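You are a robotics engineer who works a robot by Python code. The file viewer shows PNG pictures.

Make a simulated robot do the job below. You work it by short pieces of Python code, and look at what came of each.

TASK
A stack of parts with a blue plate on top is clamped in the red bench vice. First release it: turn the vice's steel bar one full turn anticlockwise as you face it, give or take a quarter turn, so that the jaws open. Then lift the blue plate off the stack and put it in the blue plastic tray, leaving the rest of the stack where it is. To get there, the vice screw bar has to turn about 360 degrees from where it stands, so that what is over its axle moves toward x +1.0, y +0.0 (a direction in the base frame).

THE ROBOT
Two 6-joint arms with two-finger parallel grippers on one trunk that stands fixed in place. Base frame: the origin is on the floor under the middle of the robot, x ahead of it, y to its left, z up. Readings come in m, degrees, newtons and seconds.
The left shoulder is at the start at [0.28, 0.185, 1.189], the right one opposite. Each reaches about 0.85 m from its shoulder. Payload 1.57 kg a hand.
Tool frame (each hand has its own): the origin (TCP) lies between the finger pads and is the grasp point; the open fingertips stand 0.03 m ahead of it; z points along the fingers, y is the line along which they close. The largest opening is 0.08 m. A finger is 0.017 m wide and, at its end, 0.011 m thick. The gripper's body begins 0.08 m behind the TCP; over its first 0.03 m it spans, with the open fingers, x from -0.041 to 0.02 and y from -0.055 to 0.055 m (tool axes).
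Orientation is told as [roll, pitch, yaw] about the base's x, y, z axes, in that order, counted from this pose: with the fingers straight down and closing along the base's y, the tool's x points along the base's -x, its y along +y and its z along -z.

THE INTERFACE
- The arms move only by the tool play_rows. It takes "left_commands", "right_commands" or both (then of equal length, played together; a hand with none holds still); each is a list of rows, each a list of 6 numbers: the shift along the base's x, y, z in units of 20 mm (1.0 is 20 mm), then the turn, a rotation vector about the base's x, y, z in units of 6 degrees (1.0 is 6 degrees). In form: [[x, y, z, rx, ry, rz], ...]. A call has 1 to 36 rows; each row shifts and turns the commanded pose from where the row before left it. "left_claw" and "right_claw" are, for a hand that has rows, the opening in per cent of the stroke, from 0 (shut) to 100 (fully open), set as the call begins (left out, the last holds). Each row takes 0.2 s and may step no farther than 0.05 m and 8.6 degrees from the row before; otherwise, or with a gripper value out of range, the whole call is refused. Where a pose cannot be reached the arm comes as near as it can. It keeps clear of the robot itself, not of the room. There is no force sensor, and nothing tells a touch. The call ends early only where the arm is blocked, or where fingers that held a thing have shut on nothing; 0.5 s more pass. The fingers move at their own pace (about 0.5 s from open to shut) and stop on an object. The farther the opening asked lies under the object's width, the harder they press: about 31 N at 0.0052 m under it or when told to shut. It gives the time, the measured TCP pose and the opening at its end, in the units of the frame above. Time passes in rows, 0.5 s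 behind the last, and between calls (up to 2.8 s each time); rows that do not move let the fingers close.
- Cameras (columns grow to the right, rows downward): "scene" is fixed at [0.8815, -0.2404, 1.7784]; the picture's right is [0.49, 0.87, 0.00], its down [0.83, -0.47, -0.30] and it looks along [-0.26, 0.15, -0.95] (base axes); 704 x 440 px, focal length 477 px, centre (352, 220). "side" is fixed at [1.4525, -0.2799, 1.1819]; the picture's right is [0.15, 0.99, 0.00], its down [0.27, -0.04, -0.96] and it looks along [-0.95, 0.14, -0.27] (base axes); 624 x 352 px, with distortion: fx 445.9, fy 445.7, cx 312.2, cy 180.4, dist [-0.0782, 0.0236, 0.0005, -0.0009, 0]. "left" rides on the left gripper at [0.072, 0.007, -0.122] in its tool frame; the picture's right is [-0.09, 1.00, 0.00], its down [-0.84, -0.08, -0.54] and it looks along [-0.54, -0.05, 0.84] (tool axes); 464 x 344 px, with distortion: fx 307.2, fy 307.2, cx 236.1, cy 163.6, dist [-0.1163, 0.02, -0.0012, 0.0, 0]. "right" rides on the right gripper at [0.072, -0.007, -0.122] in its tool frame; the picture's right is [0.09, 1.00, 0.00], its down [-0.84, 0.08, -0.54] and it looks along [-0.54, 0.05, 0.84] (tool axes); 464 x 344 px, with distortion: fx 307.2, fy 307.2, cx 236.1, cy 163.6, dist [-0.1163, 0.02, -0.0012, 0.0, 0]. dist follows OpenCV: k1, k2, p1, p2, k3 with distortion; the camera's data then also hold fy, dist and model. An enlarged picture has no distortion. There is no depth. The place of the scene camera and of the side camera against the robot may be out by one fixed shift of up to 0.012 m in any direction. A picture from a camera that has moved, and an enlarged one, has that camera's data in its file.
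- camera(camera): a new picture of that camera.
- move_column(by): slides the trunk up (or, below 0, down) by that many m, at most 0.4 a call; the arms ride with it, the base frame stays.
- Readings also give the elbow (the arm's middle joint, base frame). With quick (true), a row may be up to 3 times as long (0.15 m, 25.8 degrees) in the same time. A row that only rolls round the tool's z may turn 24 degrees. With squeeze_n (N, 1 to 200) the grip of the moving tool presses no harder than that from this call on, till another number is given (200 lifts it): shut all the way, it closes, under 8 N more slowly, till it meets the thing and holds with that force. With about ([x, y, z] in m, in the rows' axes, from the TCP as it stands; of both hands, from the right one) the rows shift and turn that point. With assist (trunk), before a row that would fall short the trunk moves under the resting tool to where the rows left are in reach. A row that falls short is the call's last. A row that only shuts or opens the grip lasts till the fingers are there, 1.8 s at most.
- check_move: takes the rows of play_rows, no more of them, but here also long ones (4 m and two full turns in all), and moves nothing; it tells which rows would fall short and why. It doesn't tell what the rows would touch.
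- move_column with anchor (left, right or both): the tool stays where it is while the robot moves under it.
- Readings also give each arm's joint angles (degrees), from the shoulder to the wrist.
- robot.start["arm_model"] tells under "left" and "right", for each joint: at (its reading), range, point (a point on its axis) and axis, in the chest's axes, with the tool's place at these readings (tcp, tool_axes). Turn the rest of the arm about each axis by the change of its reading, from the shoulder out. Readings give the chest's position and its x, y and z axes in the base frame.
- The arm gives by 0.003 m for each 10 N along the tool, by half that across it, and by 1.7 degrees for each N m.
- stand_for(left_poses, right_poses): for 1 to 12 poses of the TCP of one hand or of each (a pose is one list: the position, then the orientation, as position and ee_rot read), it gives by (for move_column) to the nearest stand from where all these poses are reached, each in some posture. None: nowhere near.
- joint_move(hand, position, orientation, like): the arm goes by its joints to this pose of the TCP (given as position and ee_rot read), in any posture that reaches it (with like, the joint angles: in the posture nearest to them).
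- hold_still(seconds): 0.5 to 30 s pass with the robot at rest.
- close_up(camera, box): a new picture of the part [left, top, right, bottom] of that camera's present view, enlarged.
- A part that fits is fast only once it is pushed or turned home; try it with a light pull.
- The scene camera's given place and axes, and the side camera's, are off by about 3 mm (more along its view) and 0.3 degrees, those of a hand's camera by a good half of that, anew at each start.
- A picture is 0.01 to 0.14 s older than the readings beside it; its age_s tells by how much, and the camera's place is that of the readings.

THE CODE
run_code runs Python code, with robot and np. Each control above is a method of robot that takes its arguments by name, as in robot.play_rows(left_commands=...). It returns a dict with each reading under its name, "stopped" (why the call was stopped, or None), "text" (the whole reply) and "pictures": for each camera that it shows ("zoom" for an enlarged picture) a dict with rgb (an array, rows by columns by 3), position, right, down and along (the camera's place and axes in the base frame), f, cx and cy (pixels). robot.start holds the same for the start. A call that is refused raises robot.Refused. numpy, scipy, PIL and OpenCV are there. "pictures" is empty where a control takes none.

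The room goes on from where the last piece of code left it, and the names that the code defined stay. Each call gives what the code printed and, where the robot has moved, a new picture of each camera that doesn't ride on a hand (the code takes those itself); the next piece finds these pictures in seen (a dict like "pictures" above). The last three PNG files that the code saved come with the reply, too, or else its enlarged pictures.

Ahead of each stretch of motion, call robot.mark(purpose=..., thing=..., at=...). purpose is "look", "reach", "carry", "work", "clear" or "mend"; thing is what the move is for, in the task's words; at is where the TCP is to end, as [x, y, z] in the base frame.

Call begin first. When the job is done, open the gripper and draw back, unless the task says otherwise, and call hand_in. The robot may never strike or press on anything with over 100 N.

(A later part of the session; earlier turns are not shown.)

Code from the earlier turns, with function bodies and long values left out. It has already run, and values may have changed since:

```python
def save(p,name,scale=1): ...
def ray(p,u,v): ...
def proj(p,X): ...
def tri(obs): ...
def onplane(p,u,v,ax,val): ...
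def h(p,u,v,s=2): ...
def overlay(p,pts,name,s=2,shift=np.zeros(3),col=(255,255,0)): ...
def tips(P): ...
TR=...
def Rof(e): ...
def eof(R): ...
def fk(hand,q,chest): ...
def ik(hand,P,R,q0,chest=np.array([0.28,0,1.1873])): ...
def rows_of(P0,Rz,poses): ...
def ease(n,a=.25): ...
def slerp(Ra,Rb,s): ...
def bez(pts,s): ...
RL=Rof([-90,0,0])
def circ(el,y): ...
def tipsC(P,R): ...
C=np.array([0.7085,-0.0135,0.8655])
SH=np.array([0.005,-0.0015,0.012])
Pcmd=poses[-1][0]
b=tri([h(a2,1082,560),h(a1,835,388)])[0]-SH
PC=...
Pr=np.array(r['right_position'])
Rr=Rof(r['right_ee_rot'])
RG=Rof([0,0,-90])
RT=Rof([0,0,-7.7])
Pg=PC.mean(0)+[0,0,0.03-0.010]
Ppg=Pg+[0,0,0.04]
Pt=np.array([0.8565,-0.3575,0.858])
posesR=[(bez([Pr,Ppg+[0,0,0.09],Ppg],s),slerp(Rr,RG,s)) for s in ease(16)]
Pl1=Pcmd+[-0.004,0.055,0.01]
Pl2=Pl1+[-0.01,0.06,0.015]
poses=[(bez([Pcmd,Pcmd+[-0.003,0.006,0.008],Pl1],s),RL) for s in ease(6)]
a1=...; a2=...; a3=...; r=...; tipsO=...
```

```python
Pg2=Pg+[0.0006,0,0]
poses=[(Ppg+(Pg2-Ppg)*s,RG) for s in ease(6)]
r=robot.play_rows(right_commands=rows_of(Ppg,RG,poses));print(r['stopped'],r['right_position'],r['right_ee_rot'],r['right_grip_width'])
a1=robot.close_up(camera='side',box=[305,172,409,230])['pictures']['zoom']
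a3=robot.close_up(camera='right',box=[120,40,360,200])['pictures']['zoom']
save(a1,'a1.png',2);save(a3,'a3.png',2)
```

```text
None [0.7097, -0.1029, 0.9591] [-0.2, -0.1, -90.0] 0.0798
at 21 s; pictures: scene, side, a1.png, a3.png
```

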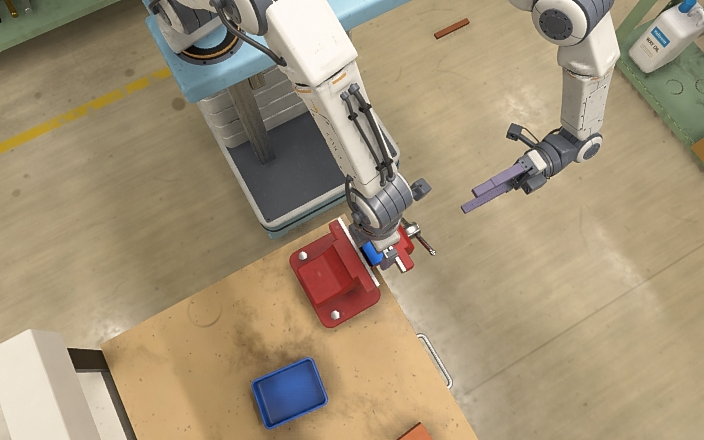

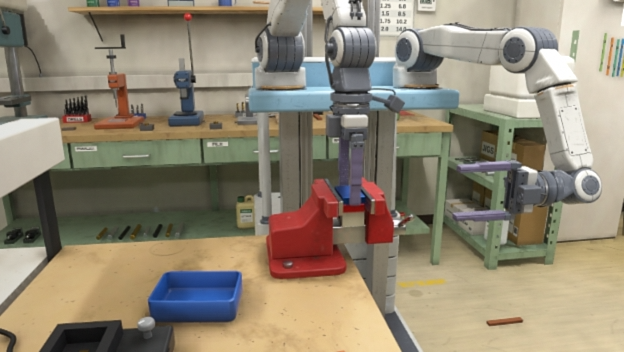

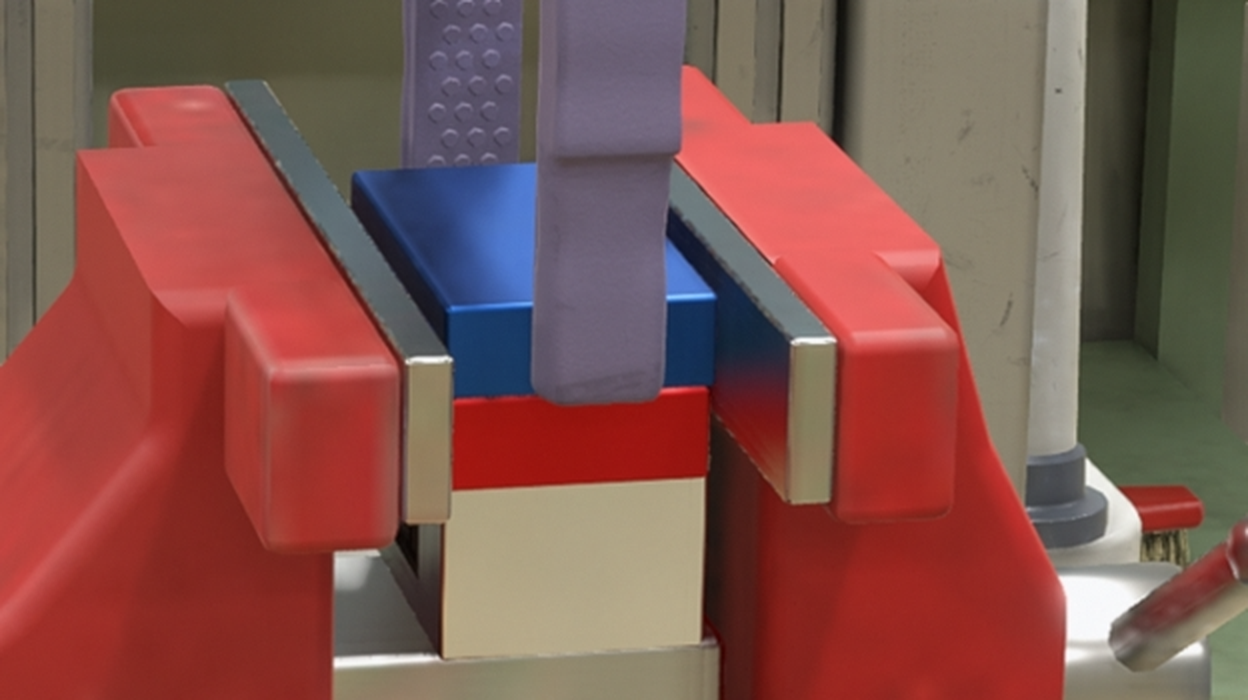

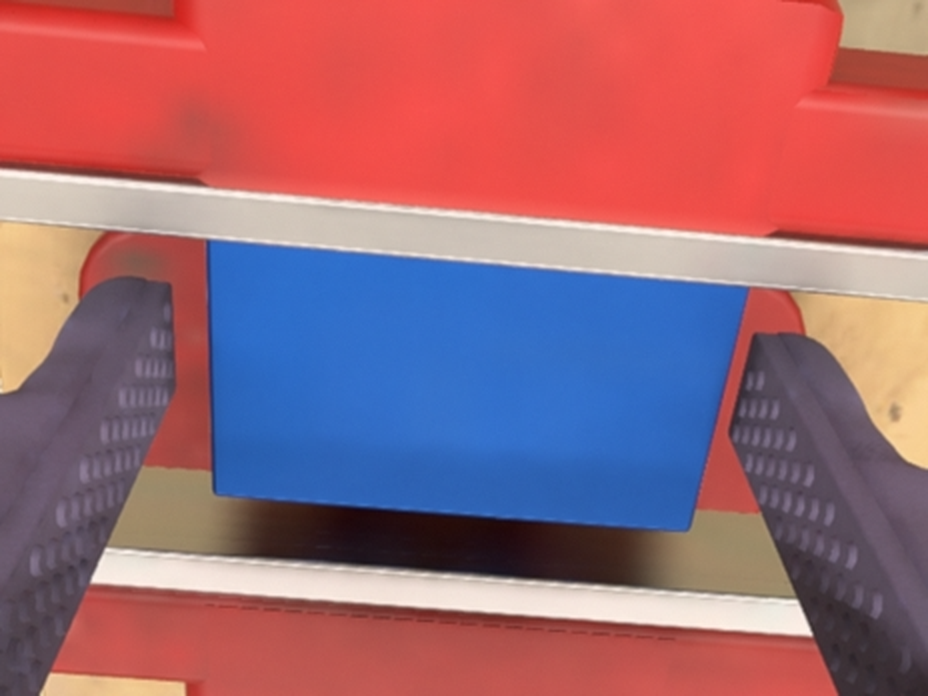

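```python
r=robot.play_rows(right_commands=[[0,0,0,0,0,0]],right_claw=0,squeeze_n=22);print(r['stopped'],r['right_position'],r['right_ee_rot'],r['right_grip_width'])
zg=r['right_position'][2]
if 0.062<r['right_grip_width']<0.073:
    robot.mark(purpose='carry',thing='blue plate',at=[float(x) for x in Pt])
    Pup=Pg2+[0,-0.004,0.045]
    poses=[(Pg2+(Pup-Pg2)*s,RG) for s in ease(6,.4)]
    r=robot.play_rows(right_commands=rows_of(Pg2,RG,poses));print(r['stopped'],r['right_position'],r['right_ee_rot'],r['right_grip_width'])
a1=robot.close_up(camera='side',box=[290,155,425,231])['pictures']['zoom']
a3=robot.camera(camera='right')['pictures']['right']
save(a1,'a1.png',2);save(a3,'a3.png',2)
```

```text
None [0.7099, -0.1028, 0.959] [-0.2, -0.1, -90.0] 0.0693
None [0.7092, -0.1058, 1.0052] [-0.2, -0.1, -90.0] 0.0693
at 23 s; pictures: scene, side, a1.png, a3.png
```

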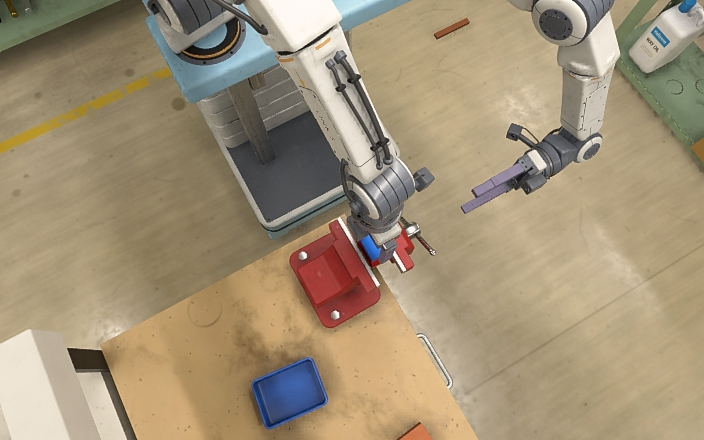

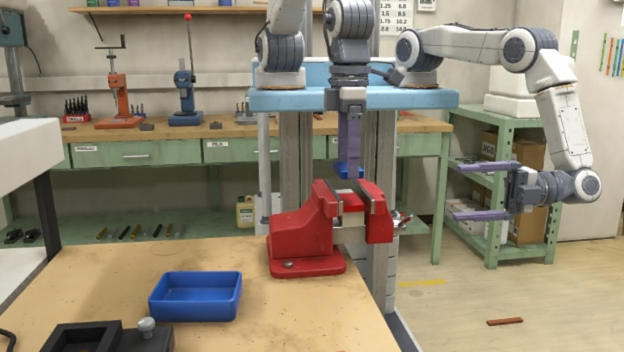

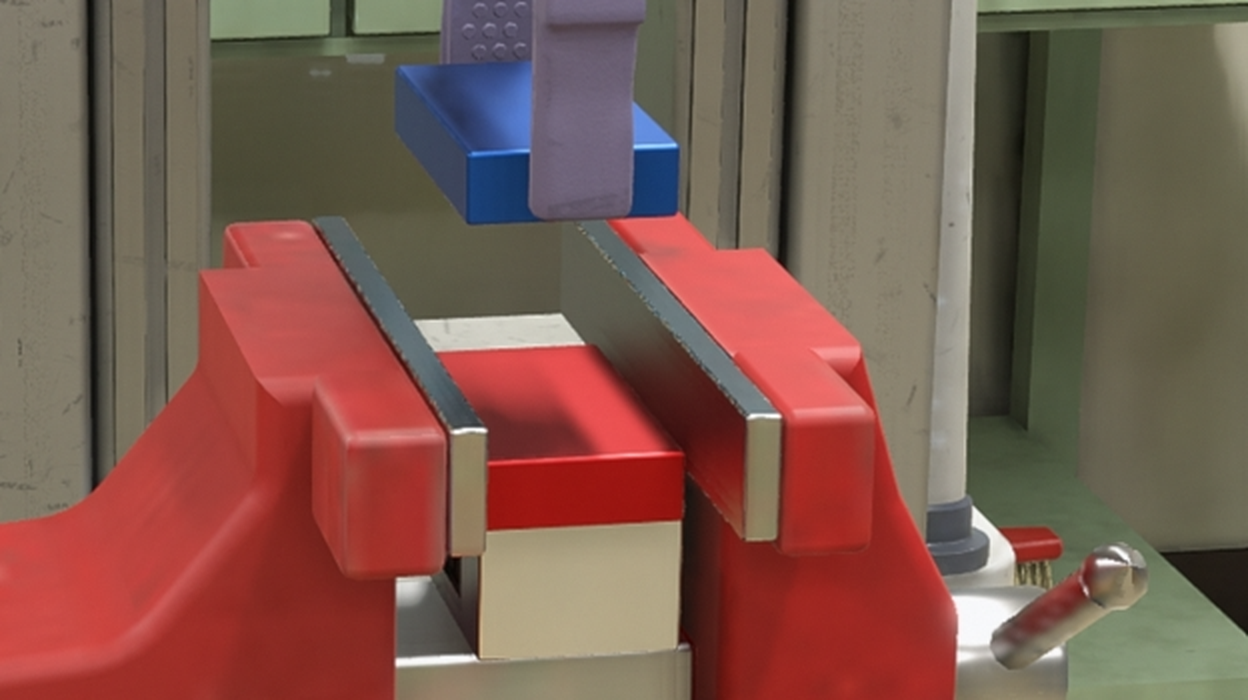

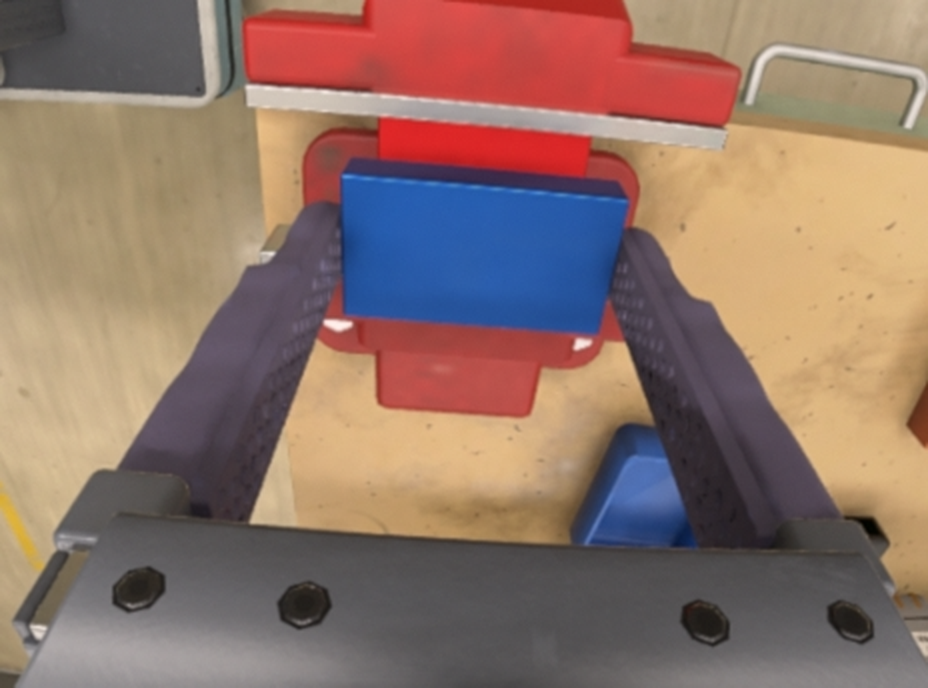

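```python
Pab=np.array([0.8565,-0.3575,0.902])
poses=[(bez([Pup,Pup+[0.04,-0.08,0.02],Pab+[0,0,0.09],Pab],s),slerp(RG,RT,s)) for s in ease(18)]
rows=rows_of(Pup,RG,poses);print(np.abs(np.array(rows)).max(0))
r=robot.play_rows(right_commands=rows);print(r['stopped'],r['right_position'],r['right_ee_rot'],r['right_grip_width'])
a1=robot.close_up(camera='side',box=[120,240,275,327])['pictures']['zoom']
a3=robot.camera(camera='right')['pictures']['right']
TRc=np.array([t[0]-SH for t in TR])
pts=list(TRc)+tipsO(r['right_position'],Rof(r['right_ee_rot']),r['right_grip_width'])
overlay(a1,pts,'a1.png',shift=SH);overlay(a3,pts,'a3.png',s=3)
```

```text
[0.7295 1.239  0.7847 0.     0.     1.016 ]
None [0.8572, -0.3587, 0.9023] [0.0, 0.0, -7.5] 0.0693
at 27 s; pictures: scene, side, a1.png, a3.png
```

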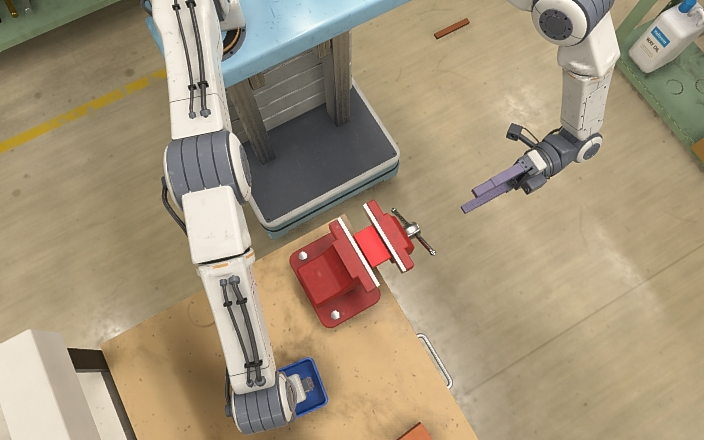

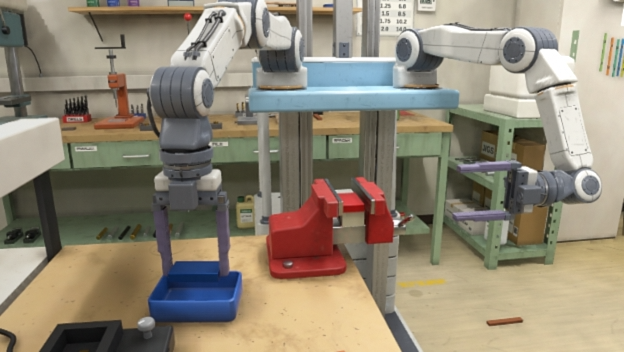

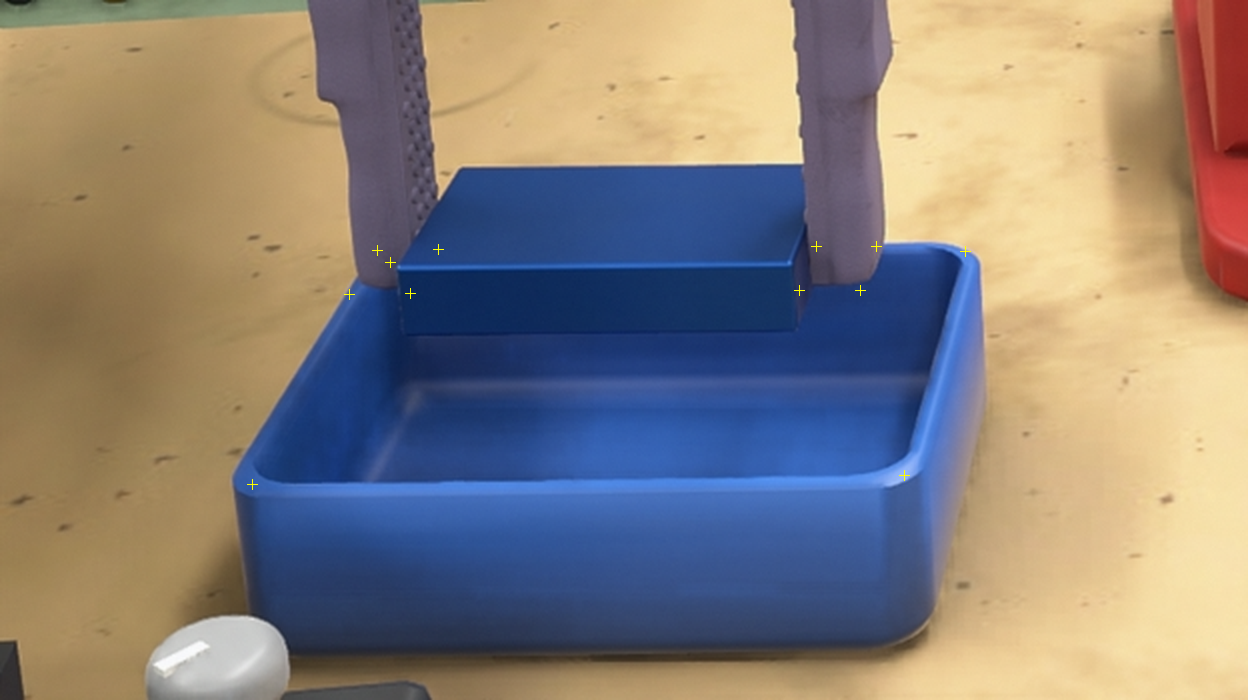

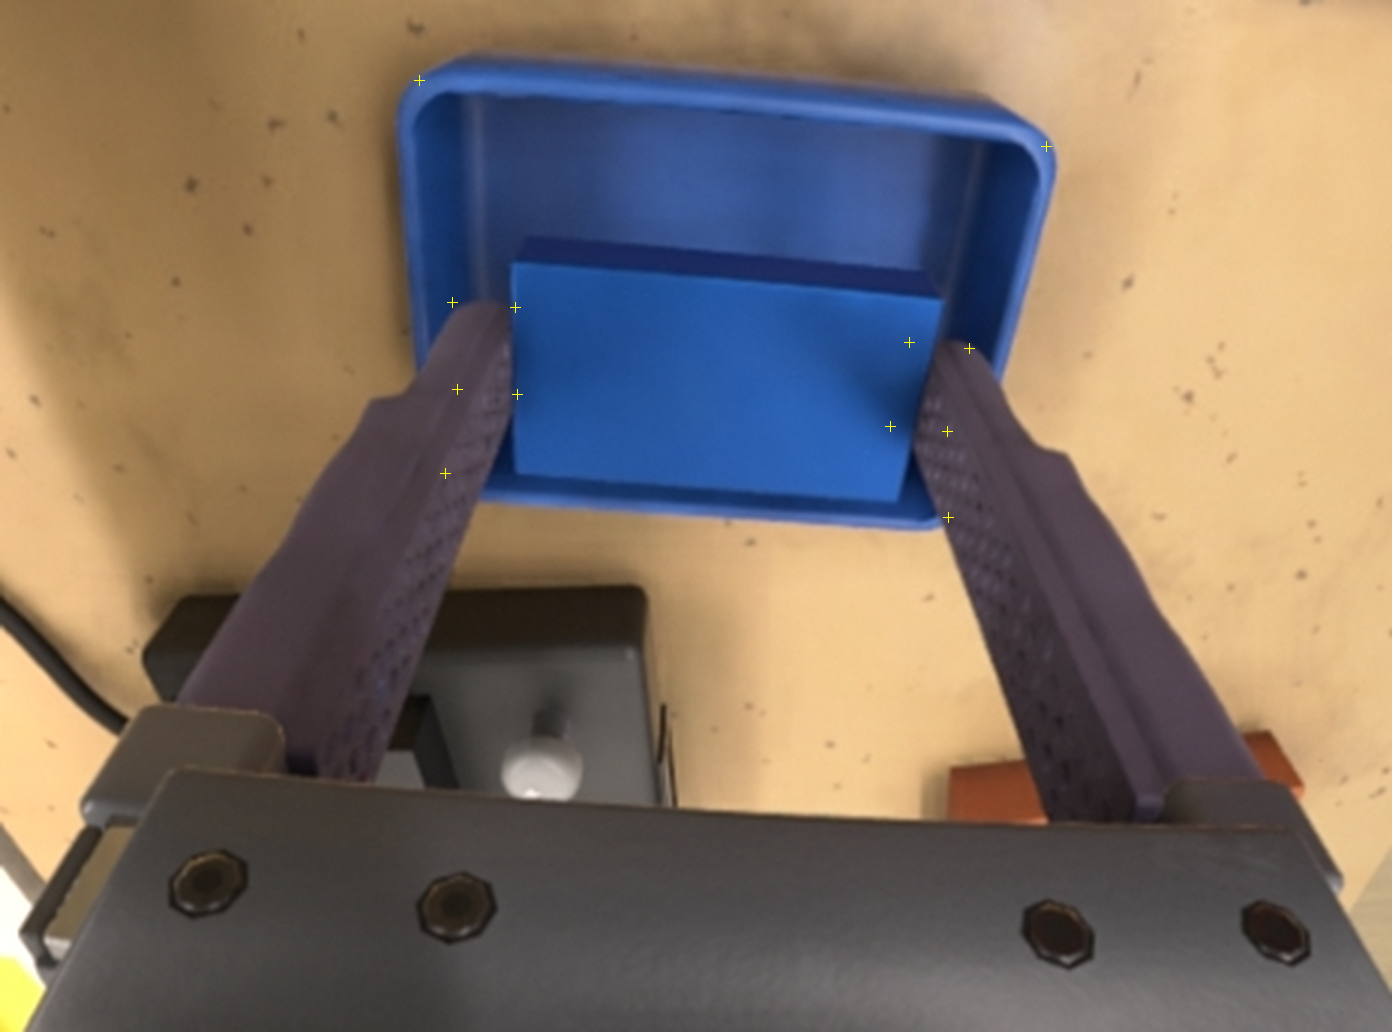

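```python
Pdn=np.array([0.8565,-0.3565,0.8558])
poses=[(Pab+(Pdn-Pab)*s,RT) for s in [0.06,0.25,0.5,0.72,0.87,0.95,1]]
r=robot.play_rows(right_commands=rows_of(Pab,RT,poses));print(r['stopped'],r['right_position'],r['right_ee_rot'],r['right_grip_width'])
a1=robot.close_up(camera='side',box=[120,240,275,327])['pictures']['zoom']
a3=robot.camera(camera='right')['pictures']['right']
pts=list(TRc)+tipsO(r['right_position'],Rof(r['right_ee_rot']),r['right_grip_width'])
overlay(a1,pts,'a1.png',shift=SH);overlay(a3,pts,'a3.png',s=3)
```

```text
None [0.8577, -0.3571, 0.8567] [-0.1, 0.0, -7.5] 0.0693
at 29 s; pictures: scene, side, a1.png, a3.png
```

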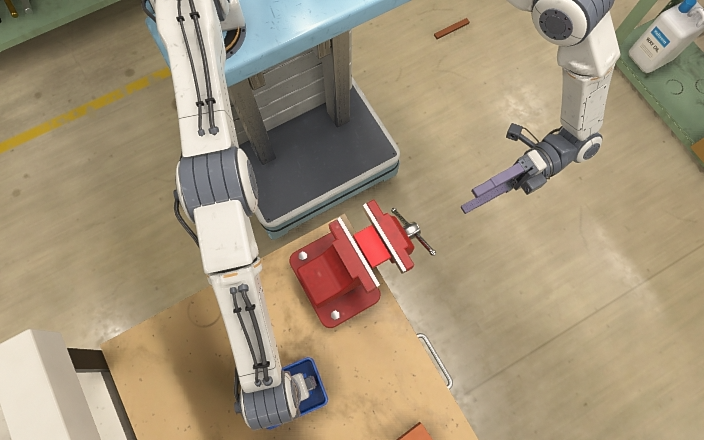

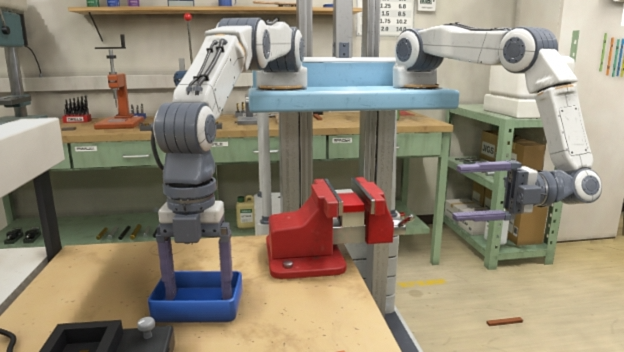

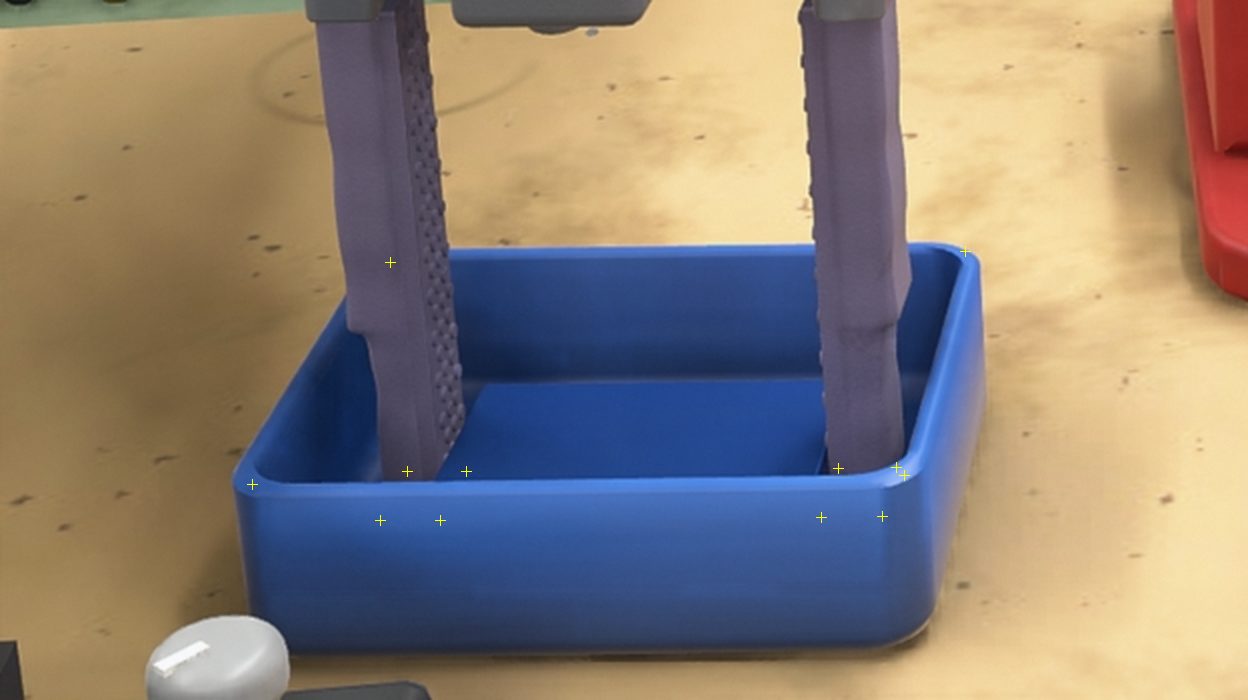

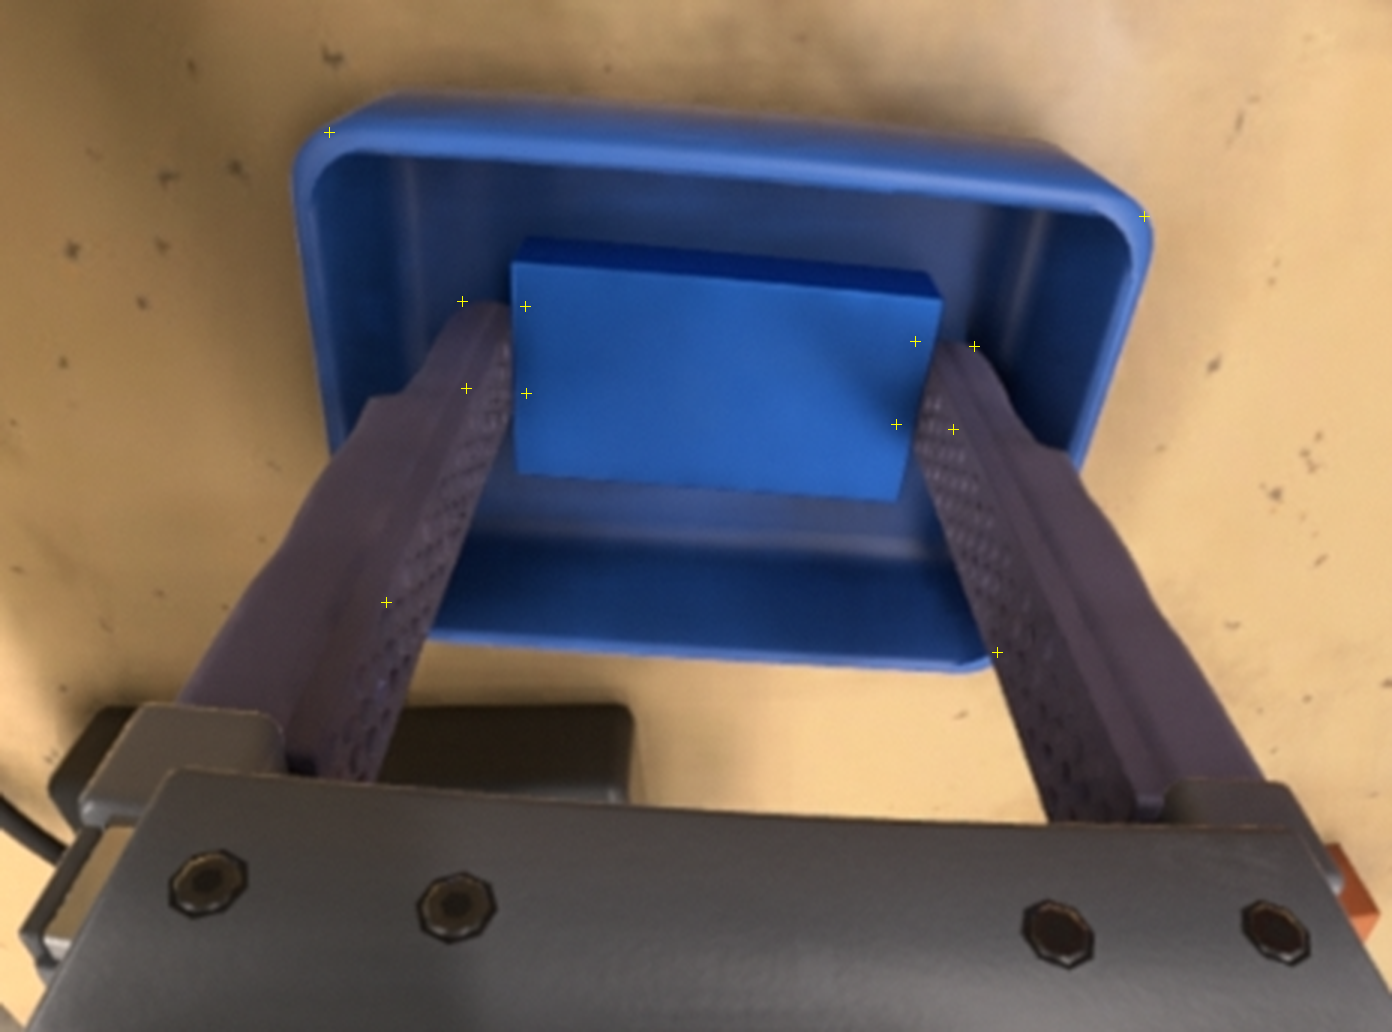

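```python
Pend=np.array([0.80,-0.36,1.0])
robot.mark(purpose='clear',thing='blue plate',at=[float(x) for x in Pend])
r=robot.play_rows(right_commands=[[0,0,0,0,0,0]],right_claw=97);print(r['stopped'],r['right_position'],r['right_grip_width'])
if r['right_grip_width']>0.074:
    poses=[(bez([Pdn,Pdn+[0,0,0.07],Pdn+[0,0,0.12],Pend],s),RT) for s in ease(11)]
    r=robot.play_rows(right_commands=rows_of(Pdn,RT,poses));print(r['stopped'],r['right_position'],r['right_grip_width'])
a1=robot.close_up(camera='side',box=[320,175,455,251])['pictures']['zoom']
a2=robot.close_up(camera='scene',box=[335,195,453,285])['pictures']['zoom']
a3=robot.camera(camera='right')['pictures']['right']
save(a1,'a1.png',2);save(a2,'a2.png',2);save(a3,'a3.png',2)
```

```text
None [0.8557, -0.3572, 0.8545] 0.0776
None [0.7998, -0.3611, 0.9997] 0.0776
at 32 s; pictures: scene, side, a1.png, a2.png, a3.png
```

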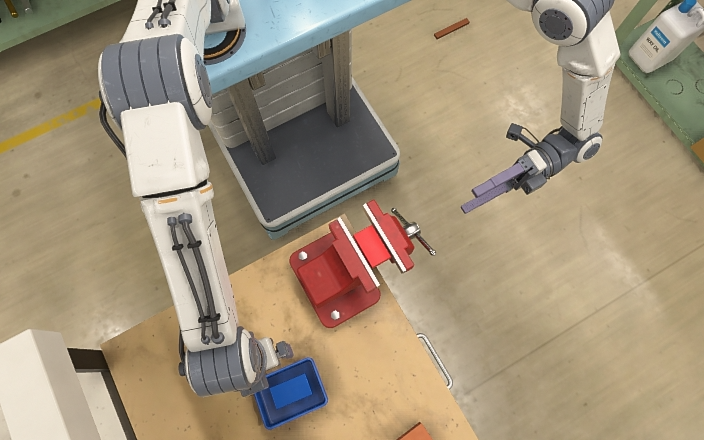

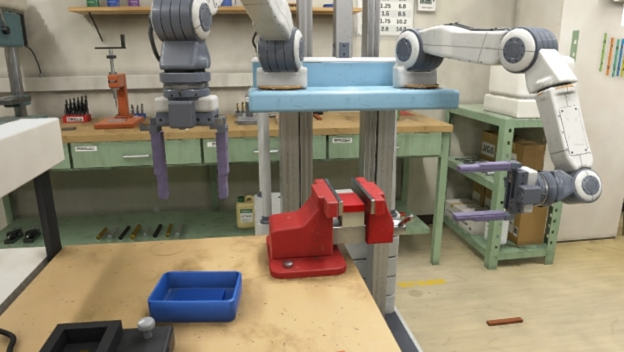

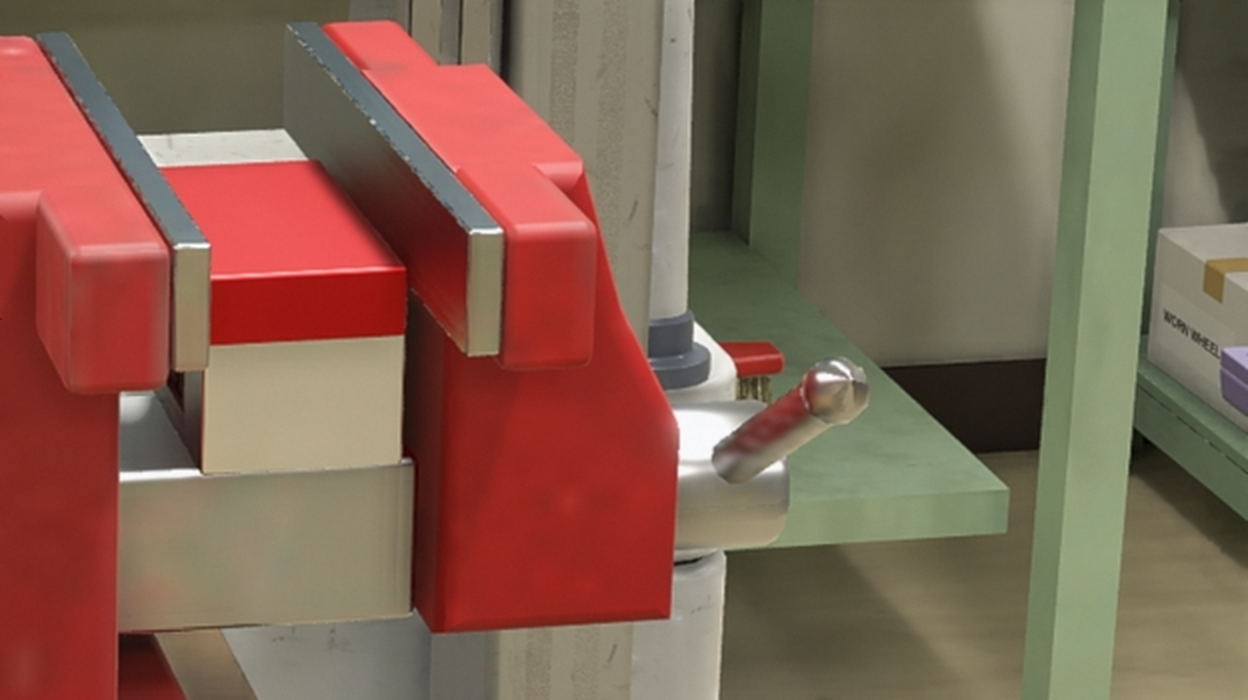

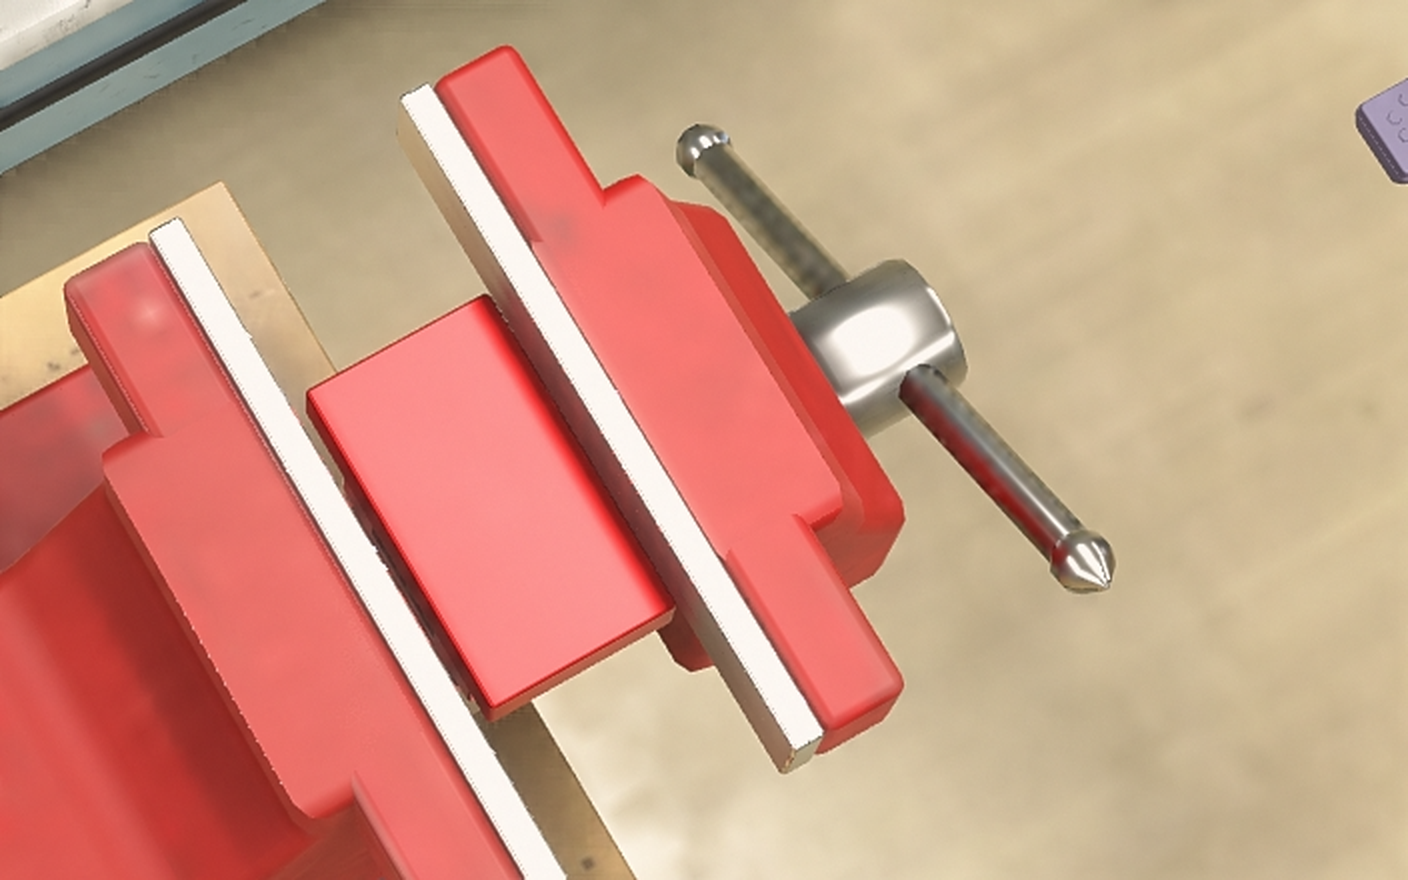

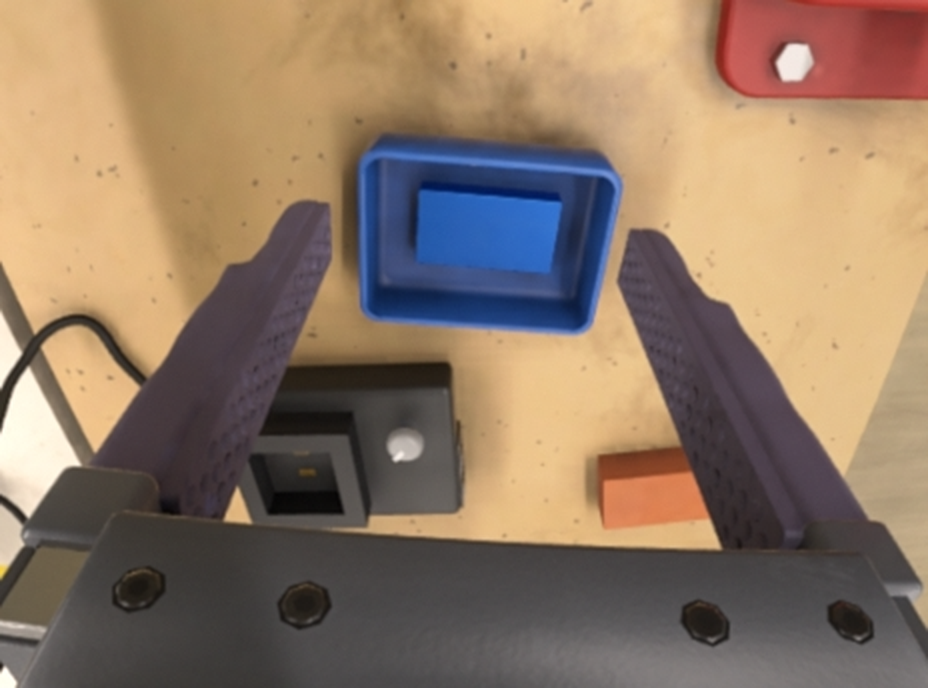

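Request:
hand_in()

```text
Handed in.
```

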